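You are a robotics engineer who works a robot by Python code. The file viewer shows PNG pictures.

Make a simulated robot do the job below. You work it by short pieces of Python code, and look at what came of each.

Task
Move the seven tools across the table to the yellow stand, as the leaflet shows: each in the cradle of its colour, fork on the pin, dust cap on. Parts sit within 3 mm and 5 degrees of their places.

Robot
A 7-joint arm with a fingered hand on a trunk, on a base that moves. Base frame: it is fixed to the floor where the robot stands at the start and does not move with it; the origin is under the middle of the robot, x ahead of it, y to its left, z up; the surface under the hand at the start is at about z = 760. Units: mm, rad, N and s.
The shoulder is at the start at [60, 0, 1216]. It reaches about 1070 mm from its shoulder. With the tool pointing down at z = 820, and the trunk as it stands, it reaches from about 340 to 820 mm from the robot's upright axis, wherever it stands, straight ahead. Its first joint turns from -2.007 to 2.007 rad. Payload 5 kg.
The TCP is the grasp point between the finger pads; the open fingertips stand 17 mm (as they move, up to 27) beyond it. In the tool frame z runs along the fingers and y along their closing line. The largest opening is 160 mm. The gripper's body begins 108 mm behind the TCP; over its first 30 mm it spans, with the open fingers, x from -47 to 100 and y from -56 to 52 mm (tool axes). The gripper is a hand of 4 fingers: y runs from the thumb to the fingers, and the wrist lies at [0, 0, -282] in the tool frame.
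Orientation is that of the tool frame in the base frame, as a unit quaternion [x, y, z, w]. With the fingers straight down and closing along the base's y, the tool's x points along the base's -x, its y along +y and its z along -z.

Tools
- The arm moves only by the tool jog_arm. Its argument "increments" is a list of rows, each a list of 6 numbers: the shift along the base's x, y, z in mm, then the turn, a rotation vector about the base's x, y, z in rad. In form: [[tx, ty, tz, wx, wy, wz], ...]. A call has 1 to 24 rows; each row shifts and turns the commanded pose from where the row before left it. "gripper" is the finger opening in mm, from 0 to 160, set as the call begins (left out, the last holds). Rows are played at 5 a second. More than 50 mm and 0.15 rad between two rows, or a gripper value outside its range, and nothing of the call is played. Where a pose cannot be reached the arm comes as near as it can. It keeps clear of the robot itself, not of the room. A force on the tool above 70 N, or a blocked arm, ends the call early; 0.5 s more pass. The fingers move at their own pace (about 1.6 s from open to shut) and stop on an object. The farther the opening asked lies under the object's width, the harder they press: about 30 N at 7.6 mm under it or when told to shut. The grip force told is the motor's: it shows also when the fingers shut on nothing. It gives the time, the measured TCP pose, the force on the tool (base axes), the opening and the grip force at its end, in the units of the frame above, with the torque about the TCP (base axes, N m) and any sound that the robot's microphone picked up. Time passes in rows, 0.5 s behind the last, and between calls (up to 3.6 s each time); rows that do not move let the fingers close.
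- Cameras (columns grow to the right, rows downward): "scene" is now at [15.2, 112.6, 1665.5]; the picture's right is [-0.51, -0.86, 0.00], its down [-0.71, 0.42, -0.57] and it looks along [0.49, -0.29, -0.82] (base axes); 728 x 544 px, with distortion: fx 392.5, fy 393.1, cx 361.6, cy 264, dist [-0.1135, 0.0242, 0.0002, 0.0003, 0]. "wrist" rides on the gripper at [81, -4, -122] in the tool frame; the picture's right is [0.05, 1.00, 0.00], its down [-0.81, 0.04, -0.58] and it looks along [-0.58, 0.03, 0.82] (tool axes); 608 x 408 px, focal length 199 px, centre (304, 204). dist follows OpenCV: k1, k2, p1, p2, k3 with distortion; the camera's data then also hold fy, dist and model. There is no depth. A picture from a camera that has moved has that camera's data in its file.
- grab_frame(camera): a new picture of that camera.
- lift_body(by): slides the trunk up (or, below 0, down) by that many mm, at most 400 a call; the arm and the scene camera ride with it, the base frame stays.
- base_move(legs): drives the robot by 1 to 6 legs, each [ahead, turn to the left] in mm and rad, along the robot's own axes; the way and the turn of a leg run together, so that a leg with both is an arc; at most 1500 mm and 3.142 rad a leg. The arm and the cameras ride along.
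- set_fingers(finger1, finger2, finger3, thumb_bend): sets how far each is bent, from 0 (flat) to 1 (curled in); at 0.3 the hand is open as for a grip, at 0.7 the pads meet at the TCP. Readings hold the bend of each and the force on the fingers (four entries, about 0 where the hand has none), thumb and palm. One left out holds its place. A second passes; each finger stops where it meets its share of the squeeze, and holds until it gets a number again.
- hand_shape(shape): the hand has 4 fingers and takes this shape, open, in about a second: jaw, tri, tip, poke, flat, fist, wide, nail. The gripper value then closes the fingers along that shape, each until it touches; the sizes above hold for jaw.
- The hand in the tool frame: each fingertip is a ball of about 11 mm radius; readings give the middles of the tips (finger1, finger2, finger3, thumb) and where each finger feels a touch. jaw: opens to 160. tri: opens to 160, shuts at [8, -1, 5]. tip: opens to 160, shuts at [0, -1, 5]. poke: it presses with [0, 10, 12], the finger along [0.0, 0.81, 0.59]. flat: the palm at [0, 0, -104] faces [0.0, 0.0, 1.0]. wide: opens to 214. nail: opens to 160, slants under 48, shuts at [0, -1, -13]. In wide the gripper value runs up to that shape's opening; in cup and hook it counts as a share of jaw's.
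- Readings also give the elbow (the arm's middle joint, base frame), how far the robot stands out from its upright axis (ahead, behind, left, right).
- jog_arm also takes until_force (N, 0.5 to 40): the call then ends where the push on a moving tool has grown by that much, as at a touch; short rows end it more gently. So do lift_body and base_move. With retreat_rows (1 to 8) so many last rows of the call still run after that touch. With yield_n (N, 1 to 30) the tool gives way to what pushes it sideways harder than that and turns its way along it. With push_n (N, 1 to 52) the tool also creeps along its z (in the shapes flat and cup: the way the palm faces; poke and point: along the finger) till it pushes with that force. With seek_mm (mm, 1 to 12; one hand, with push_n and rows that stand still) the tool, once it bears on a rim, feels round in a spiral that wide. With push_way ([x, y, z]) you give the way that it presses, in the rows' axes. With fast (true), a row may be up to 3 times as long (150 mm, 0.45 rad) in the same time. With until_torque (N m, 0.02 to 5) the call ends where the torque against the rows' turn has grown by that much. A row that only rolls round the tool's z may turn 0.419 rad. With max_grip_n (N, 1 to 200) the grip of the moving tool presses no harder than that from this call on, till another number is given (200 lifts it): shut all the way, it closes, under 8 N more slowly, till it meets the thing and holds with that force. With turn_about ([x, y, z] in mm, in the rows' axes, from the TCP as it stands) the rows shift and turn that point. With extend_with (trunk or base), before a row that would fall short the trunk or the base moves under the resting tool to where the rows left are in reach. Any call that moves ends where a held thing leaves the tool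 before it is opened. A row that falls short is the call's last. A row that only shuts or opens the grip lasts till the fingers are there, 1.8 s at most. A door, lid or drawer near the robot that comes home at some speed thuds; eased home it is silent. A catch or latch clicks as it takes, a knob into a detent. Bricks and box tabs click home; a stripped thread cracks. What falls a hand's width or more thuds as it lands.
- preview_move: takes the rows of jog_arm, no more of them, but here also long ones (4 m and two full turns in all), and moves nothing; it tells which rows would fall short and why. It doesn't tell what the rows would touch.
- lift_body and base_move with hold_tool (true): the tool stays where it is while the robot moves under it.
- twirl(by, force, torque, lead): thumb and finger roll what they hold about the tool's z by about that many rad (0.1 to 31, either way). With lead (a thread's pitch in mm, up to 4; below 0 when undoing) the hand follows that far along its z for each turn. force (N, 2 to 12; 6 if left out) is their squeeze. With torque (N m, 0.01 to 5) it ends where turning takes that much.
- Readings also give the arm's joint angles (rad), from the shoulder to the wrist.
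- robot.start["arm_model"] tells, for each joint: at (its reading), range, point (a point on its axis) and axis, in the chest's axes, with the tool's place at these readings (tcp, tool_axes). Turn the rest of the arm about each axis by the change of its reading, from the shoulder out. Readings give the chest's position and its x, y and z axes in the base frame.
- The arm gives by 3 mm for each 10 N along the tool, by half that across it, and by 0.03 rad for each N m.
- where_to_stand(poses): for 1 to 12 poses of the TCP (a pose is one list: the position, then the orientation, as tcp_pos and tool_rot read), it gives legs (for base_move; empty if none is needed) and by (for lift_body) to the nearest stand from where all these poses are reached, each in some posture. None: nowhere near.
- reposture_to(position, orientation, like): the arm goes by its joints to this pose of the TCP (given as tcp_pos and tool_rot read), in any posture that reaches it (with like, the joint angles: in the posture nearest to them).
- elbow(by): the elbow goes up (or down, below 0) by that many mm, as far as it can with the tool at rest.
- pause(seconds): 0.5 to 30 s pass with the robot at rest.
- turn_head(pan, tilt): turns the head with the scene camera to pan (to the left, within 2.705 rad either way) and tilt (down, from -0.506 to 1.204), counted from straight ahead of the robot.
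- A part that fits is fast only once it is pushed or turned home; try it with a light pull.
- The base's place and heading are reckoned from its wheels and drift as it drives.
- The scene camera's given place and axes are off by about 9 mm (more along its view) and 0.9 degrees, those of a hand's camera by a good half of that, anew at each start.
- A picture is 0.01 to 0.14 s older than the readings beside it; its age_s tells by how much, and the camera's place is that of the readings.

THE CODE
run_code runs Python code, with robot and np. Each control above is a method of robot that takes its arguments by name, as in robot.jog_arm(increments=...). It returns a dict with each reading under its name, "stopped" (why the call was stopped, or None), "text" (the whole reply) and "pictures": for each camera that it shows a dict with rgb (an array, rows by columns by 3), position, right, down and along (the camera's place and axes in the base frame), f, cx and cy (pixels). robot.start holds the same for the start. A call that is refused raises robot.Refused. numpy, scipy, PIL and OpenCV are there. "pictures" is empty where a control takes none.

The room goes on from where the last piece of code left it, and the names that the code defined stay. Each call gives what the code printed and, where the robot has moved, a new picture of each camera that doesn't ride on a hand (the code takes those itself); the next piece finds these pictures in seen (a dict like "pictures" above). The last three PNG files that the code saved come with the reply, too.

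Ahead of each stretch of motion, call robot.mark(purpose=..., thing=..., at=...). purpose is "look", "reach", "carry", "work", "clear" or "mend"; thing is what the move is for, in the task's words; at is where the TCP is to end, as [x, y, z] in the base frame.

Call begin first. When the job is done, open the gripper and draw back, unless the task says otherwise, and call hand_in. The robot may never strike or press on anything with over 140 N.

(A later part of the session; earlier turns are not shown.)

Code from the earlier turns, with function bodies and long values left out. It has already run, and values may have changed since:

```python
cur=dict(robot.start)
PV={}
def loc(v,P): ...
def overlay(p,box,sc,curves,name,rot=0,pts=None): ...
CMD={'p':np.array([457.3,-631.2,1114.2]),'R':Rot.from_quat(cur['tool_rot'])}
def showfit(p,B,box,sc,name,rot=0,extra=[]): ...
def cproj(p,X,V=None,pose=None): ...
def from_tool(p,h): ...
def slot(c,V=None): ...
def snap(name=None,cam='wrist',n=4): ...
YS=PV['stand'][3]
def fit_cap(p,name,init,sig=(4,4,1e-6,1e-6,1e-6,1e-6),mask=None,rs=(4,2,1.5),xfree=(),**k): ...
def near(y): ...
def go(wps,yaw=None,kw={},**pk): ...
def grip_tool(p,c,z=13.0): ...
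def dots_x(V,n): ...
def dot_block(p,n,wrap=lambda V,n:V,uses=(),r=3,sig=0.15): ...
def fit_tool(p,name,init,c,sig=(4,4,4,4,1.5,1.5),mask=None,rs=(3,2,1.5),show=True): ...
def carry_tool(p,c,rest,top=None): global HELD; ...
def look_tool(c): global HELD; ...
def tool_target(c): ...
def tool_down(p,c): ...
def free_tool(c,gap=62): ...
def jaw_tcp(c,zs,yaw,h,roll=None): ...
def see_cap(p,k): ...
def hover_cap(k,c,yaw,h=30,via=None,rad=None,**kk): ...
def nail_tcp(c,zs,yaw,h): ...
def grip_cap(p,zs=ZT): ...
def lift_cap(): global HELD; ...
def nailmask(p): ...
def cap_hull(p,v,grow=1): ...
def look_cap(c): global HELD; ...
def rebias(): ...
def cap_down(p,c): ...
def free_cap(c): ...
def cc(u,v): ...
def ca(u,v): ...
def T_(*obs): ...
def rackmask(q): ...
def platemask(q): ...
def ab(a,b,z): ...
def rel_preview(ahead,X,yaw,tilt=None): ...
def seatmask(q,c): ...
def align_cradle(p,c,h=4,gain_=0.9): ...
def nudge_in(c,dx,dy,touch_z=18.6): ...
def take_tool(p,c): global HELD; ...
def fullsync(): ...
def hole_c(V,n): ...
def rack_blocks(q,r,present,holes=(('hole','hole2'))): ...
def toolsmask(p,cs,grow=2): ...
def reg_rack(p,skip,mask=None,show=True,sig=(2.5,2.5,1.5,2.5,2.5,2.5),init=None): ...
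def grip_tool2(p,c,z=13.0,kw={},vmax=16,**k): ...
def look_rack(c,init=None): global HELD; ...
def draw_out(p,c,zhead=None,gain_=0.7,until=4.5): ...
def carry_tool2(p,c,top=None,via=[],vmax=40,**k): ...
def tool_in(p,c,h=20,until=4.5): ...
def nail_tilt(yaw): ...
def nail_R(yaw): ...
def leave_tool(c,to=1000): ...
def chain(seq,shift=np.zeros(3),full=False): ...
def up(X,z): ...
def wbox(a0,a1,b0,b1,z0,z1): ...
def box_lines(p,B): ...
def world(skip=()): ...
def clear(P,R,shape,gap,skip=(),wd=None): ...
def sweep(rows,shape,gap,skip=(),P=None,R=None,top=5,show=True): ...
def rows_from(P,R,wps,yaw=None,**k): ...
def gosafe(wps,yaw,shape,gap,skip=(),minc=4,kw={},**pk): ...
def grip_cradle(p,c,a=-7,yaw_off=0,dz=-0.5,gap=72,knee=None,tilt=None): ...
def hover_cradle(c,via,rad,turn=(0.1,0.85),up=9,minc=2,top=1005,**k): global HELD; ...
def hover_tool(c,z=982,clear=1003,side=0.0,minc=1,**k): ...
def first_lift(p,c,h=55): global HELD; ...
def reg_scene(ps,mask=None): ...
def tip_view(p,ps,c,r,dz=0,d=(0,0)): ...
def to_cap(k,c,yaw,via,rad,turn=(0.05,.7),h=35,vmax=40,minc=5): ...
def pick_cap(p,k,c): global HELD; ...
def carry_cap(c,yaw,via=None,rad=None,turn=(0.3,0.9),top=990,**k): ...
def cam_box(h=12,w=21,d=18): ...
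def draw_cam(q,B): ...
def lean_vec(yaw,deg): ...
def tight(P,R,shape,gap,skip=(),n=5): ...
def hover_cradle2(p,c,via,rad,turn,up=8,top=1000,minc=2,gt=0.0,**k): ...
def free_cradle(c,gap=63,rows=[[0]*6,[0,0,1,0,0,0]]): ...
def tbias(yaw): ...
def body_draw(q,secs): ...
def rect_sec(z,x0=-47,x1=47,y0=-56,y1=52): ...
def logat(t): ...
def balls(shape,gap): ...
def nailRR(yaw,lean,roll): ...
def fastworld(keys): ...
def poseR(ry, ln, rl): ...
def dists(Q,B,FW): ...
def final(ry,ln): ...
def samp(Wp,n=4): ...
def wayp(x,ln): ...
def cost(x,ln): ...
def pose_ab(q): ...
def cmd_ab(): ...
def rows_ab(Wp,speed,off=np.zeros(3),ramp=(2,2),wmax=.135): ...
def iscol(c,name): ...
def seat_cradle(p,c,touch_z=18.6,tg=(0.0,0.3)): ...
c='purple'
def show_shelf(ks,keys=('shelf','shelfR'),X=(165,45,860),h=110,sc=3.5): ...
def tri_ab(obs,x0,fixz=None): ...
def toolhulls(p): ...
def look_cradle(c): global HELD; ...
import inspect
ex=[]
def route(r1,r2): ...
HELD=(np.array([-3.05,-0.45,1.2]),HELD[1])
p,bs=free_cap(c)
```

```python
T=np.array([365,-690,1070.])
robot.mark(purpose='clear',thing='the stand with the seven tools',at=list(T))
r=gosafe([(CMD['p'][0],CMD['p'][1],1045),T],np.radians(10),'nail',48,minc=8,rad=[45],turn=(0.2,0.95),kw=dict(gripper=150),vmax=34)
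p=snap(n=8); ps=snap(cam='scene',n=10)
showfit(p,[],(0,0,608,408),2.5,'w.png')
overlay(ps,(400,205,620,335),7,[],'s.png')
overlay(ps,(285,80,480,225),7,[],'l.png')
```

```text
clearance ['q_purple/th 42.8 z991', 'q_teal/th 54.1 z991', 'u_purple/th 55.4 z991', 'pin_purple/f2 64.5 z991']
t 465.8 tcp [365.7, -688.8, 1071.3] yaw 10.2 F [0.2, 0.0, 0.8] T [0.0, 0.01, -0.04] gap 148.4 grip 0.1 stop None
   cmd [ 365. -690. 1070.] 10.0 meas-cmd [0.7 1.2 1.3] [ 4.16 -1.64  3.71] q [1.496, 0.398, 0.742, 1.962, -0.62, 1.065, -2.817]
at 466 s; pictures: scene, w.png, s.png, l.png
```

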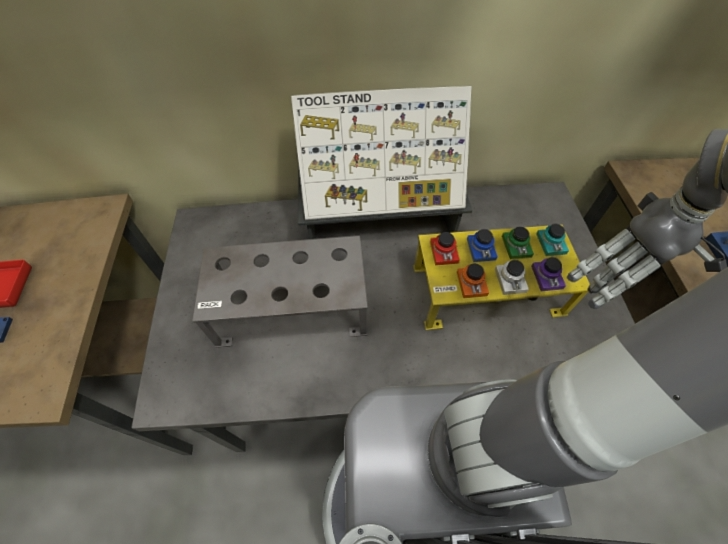

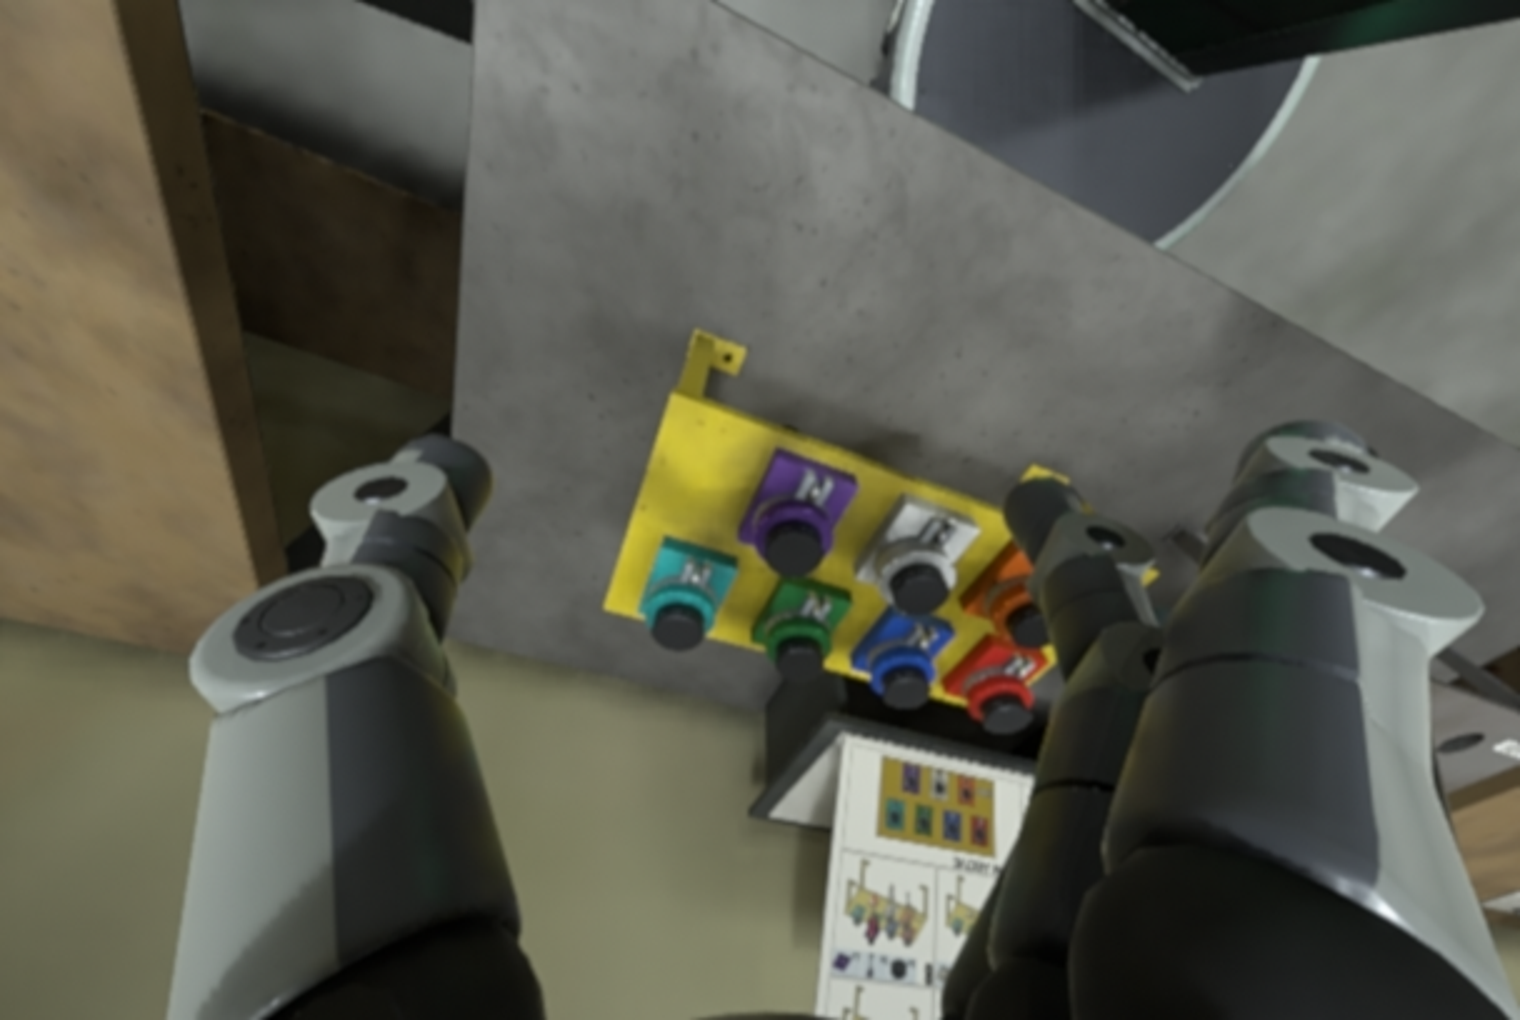

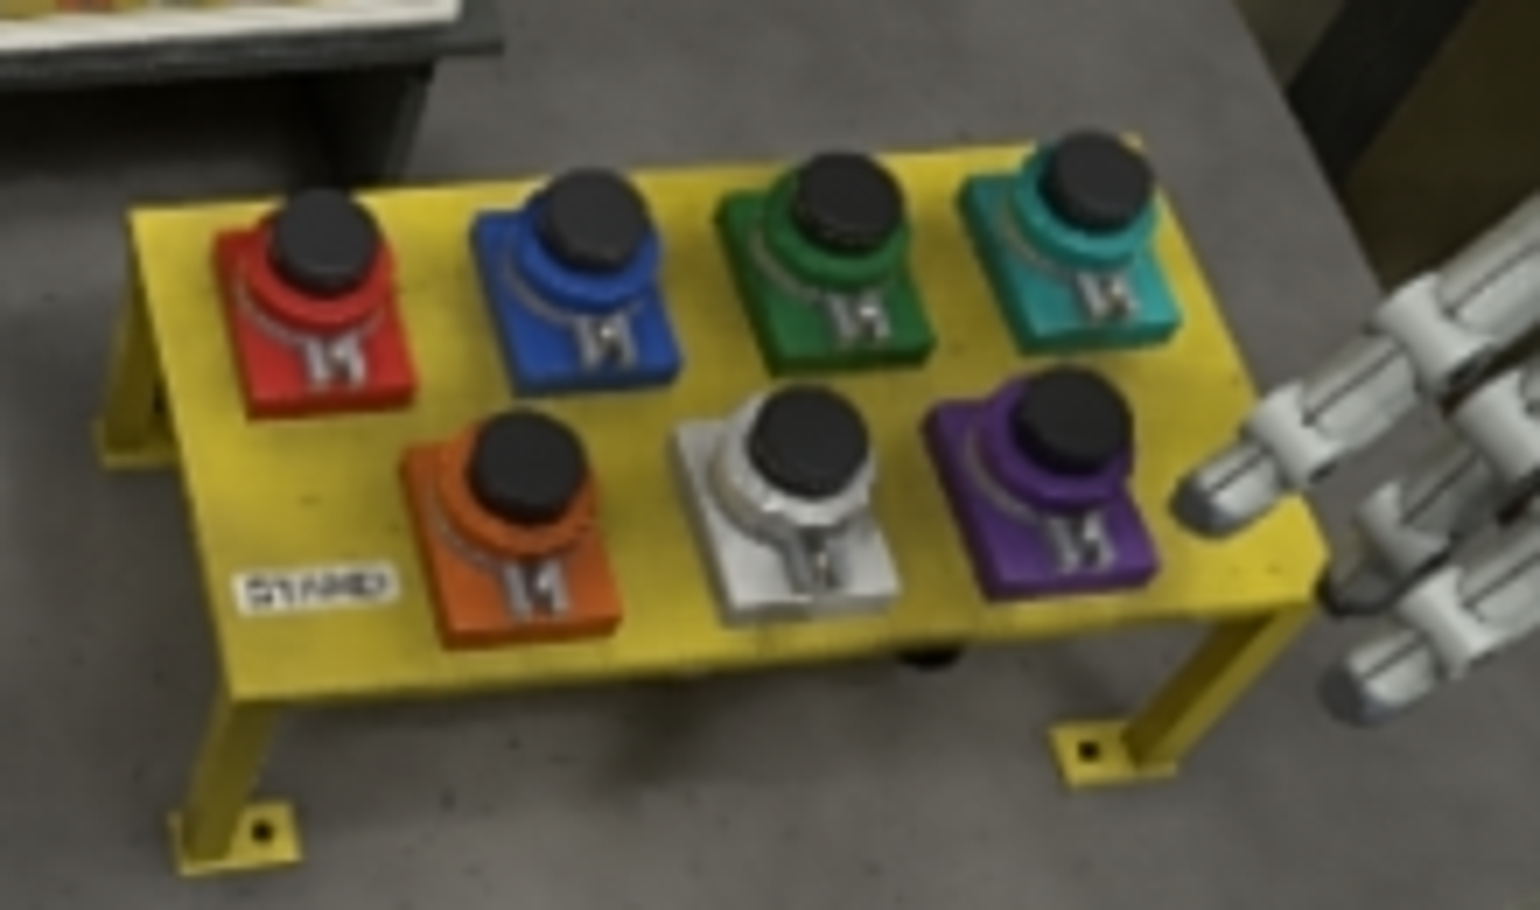

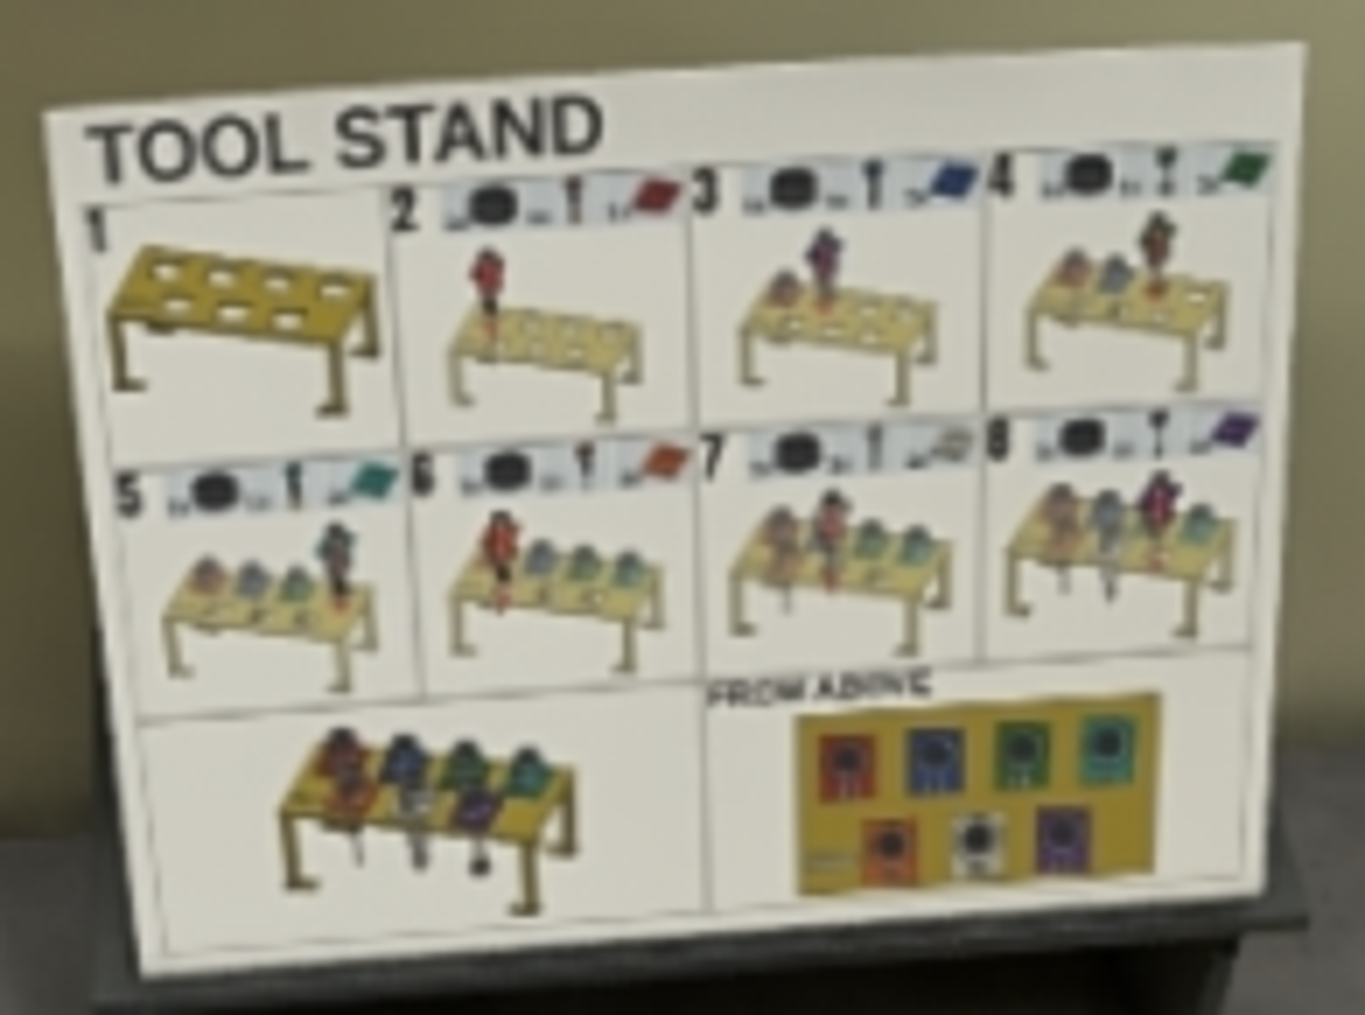

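```python
cols=['red','blue','green','teal','orange','white','purple']
print('as placed: offsets from the slot middle (x,y), height over the stand top, yaw error')
for k in cols:
    s_=slot(k); K=PV['k_'+k]; U=PV['u_'+k]; Q=PV['q_'+k]
    print('%-7s cradle'%k,np.round(K[:3]-s_,1),'%.1f'%(K[3]-YS),' tool',np.round(U[:3]-s_,1),'%.1f'%(U[3]-YS),' cap',np.round(Q[:3]-s_,1),np.round(Q[4:],1))
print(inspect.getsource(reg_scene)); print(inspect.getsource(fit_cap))
reg_scene(ps,np.zeros(ps['rgb'].shape[:2],bool))
ex=[]
for k in cols:
    K=PV['k_'+k]; d=PV['crd']; th=np.linspace(0,2*np.pi,40)
    ex.append((cproj(ps,loc(K,[[-d[1],-d[2],0],[-d[1],d[2],0],[d[0],d[2],0],[d[0],-d[2],0],[-d[1],-d[2],0]])),(0,255,255)))
    Q=PV['q_'+k].copy(); Q[4:]=0
    ex.append((cproj(ps,loc(Q,np.c_[18.9*np.cos(th),18.9*np.sin(th),th*0+14.7])),(0,255,0)))
    U=PV['u_'+k]
    for sy in (-6.3,6.3): ex.append((cproj(ps,loc(U,[[-28,sy,0],[-41.6,sy,0]])),(255,0,255)))
overlay(ps,(410,215,600,310),8,ex,'s.png')
```

```text
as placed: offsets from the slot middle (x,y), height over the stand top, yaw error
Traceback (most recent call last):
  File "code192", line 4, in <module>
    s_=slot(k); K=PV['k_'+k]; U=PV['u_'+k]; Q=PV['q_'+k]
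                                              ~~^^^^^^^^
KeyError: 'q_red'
at 466 s; pictures: none, as the robot has not moved
```

```python
print([k for k in PV if k.startswith(('k_','u_','q_'))])
for k in cols:
    s_=slot(k); K=PV['k_'+k]; U=PV['u_'+k]; Q=PV.get('q_'+k)
    print('%-7s cradle'%k,np.round(K[:3]-s_,1),'%.1f'%(K[3]-YS),' tool',np.round(U[:3]-s_,1),'%.1f'%(U[3]-YS),' cap',None if Q is None else (np.round(Q[:3]-s_,1),np.round(Q[4:],1)))
reg_scene(ps,np.zeros(ps['rgb'].shape[:2],bool))
ex=[]; d=PV['crd']; th=np.linspace(0,2*np.pi,40)
for k in cols:
    K=PV['k_'+k]; U=PV['u_'+k]
    ex.append((cproj(ps,loc(K,[[-d[1],-d[2],0],[-d[1],d[2],0],[d[0],d[2],0],[d[0],-d[2],0],[-d[1],-d[2],0]])),(0,255,255)))
    Q=np.array([*(slot(k)+[0,0,35.1]),0,0,0])
    ex.append((cproj(ps,loc(Q,np.c_[18.9*np.cos(th),18.9*np.sin(th),th*0+14.7])),(0,255,0)))
    for sy in (-6.3,6.3): ex.append((cproj(ps,loc(U,[[-28,sy,0],[-41.6,sy,0]])),(255,0,255)))
overlay(ps,(410,215,600,310),8,ex,'s.png')
```

```text
['k_red', 'u_red', 'k_blue', 'u_blue', 'q_blue', 'k_green', 'u_green', 'q_green', 'k_teal', 'u_teal', 'q_teal', 'k_orange', 'u_orange', 'q_orange', 'k_white', 'u_white', 'q_white', 'k_purple', 'u_purple', 'q_purple']
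red     cradle [-1.  -0.4 16.3] 0.3  tool [-1.5 -0.1 23.9] -0.2  cap None
blue    cradle [-0.7 -0.5 16.2] 0.1  tool [-1.4 -0.5 23.9] 0.1  cap (array([-0.4, -0.1, 35.4]), array([ 0. , -1.2]))
green   cradle [-0.8 -0.  16.2] 0.4  tool [-1.1  0.3 24.2] 0.6  cap (array([-0.2,  0.4, 35.3]), array([-0.4, -1.1]))
teal    cradle [-0.   0.4 16.2] 0.3  tool [ 0.5  0.2 24. ] 0.4  cap (array([ 0.8,  0.6, 35.1]), array([-0.1, -0.8]))
orange  cradle [-0.3  0.5 16.2] -0.1  tool [-0.4  1.  23.9] -0.5  cap (array([ 0.2,  0.9, 35.2]), array([-0.9,  1.6]))
white   cradle [-0.1 -0.6 16.2] 0.0  tool [-0.3 -1.5 23.9] -0.6  cap (array([ 0.3, -1.3, 35.1]), array([-0.4, -0. ]))
purple  cradle [-0.  -0.5 16.2] 0.1  tool [-0.7  0.5 23.8] -0.1  cap (array([-0.1,  0.6, 35.5]), array([ 1.4, -1.4]))
scene view [ 2.51 -0.27 -0.36 -0.48  1.12  0.09] n [63]
at 466 s; pictures: s.png
```

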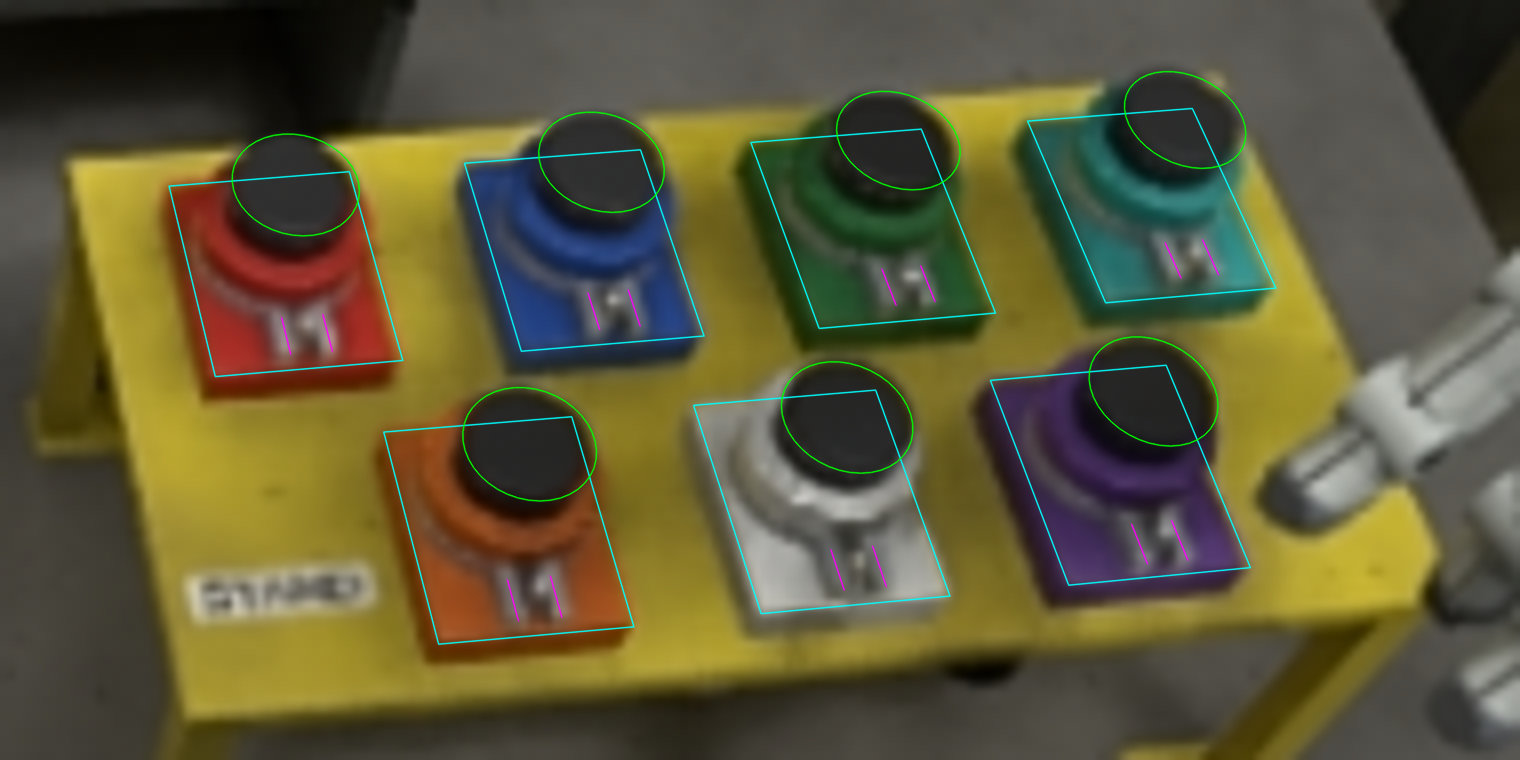

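Request:
hand_in()

```text
Handed in.
```

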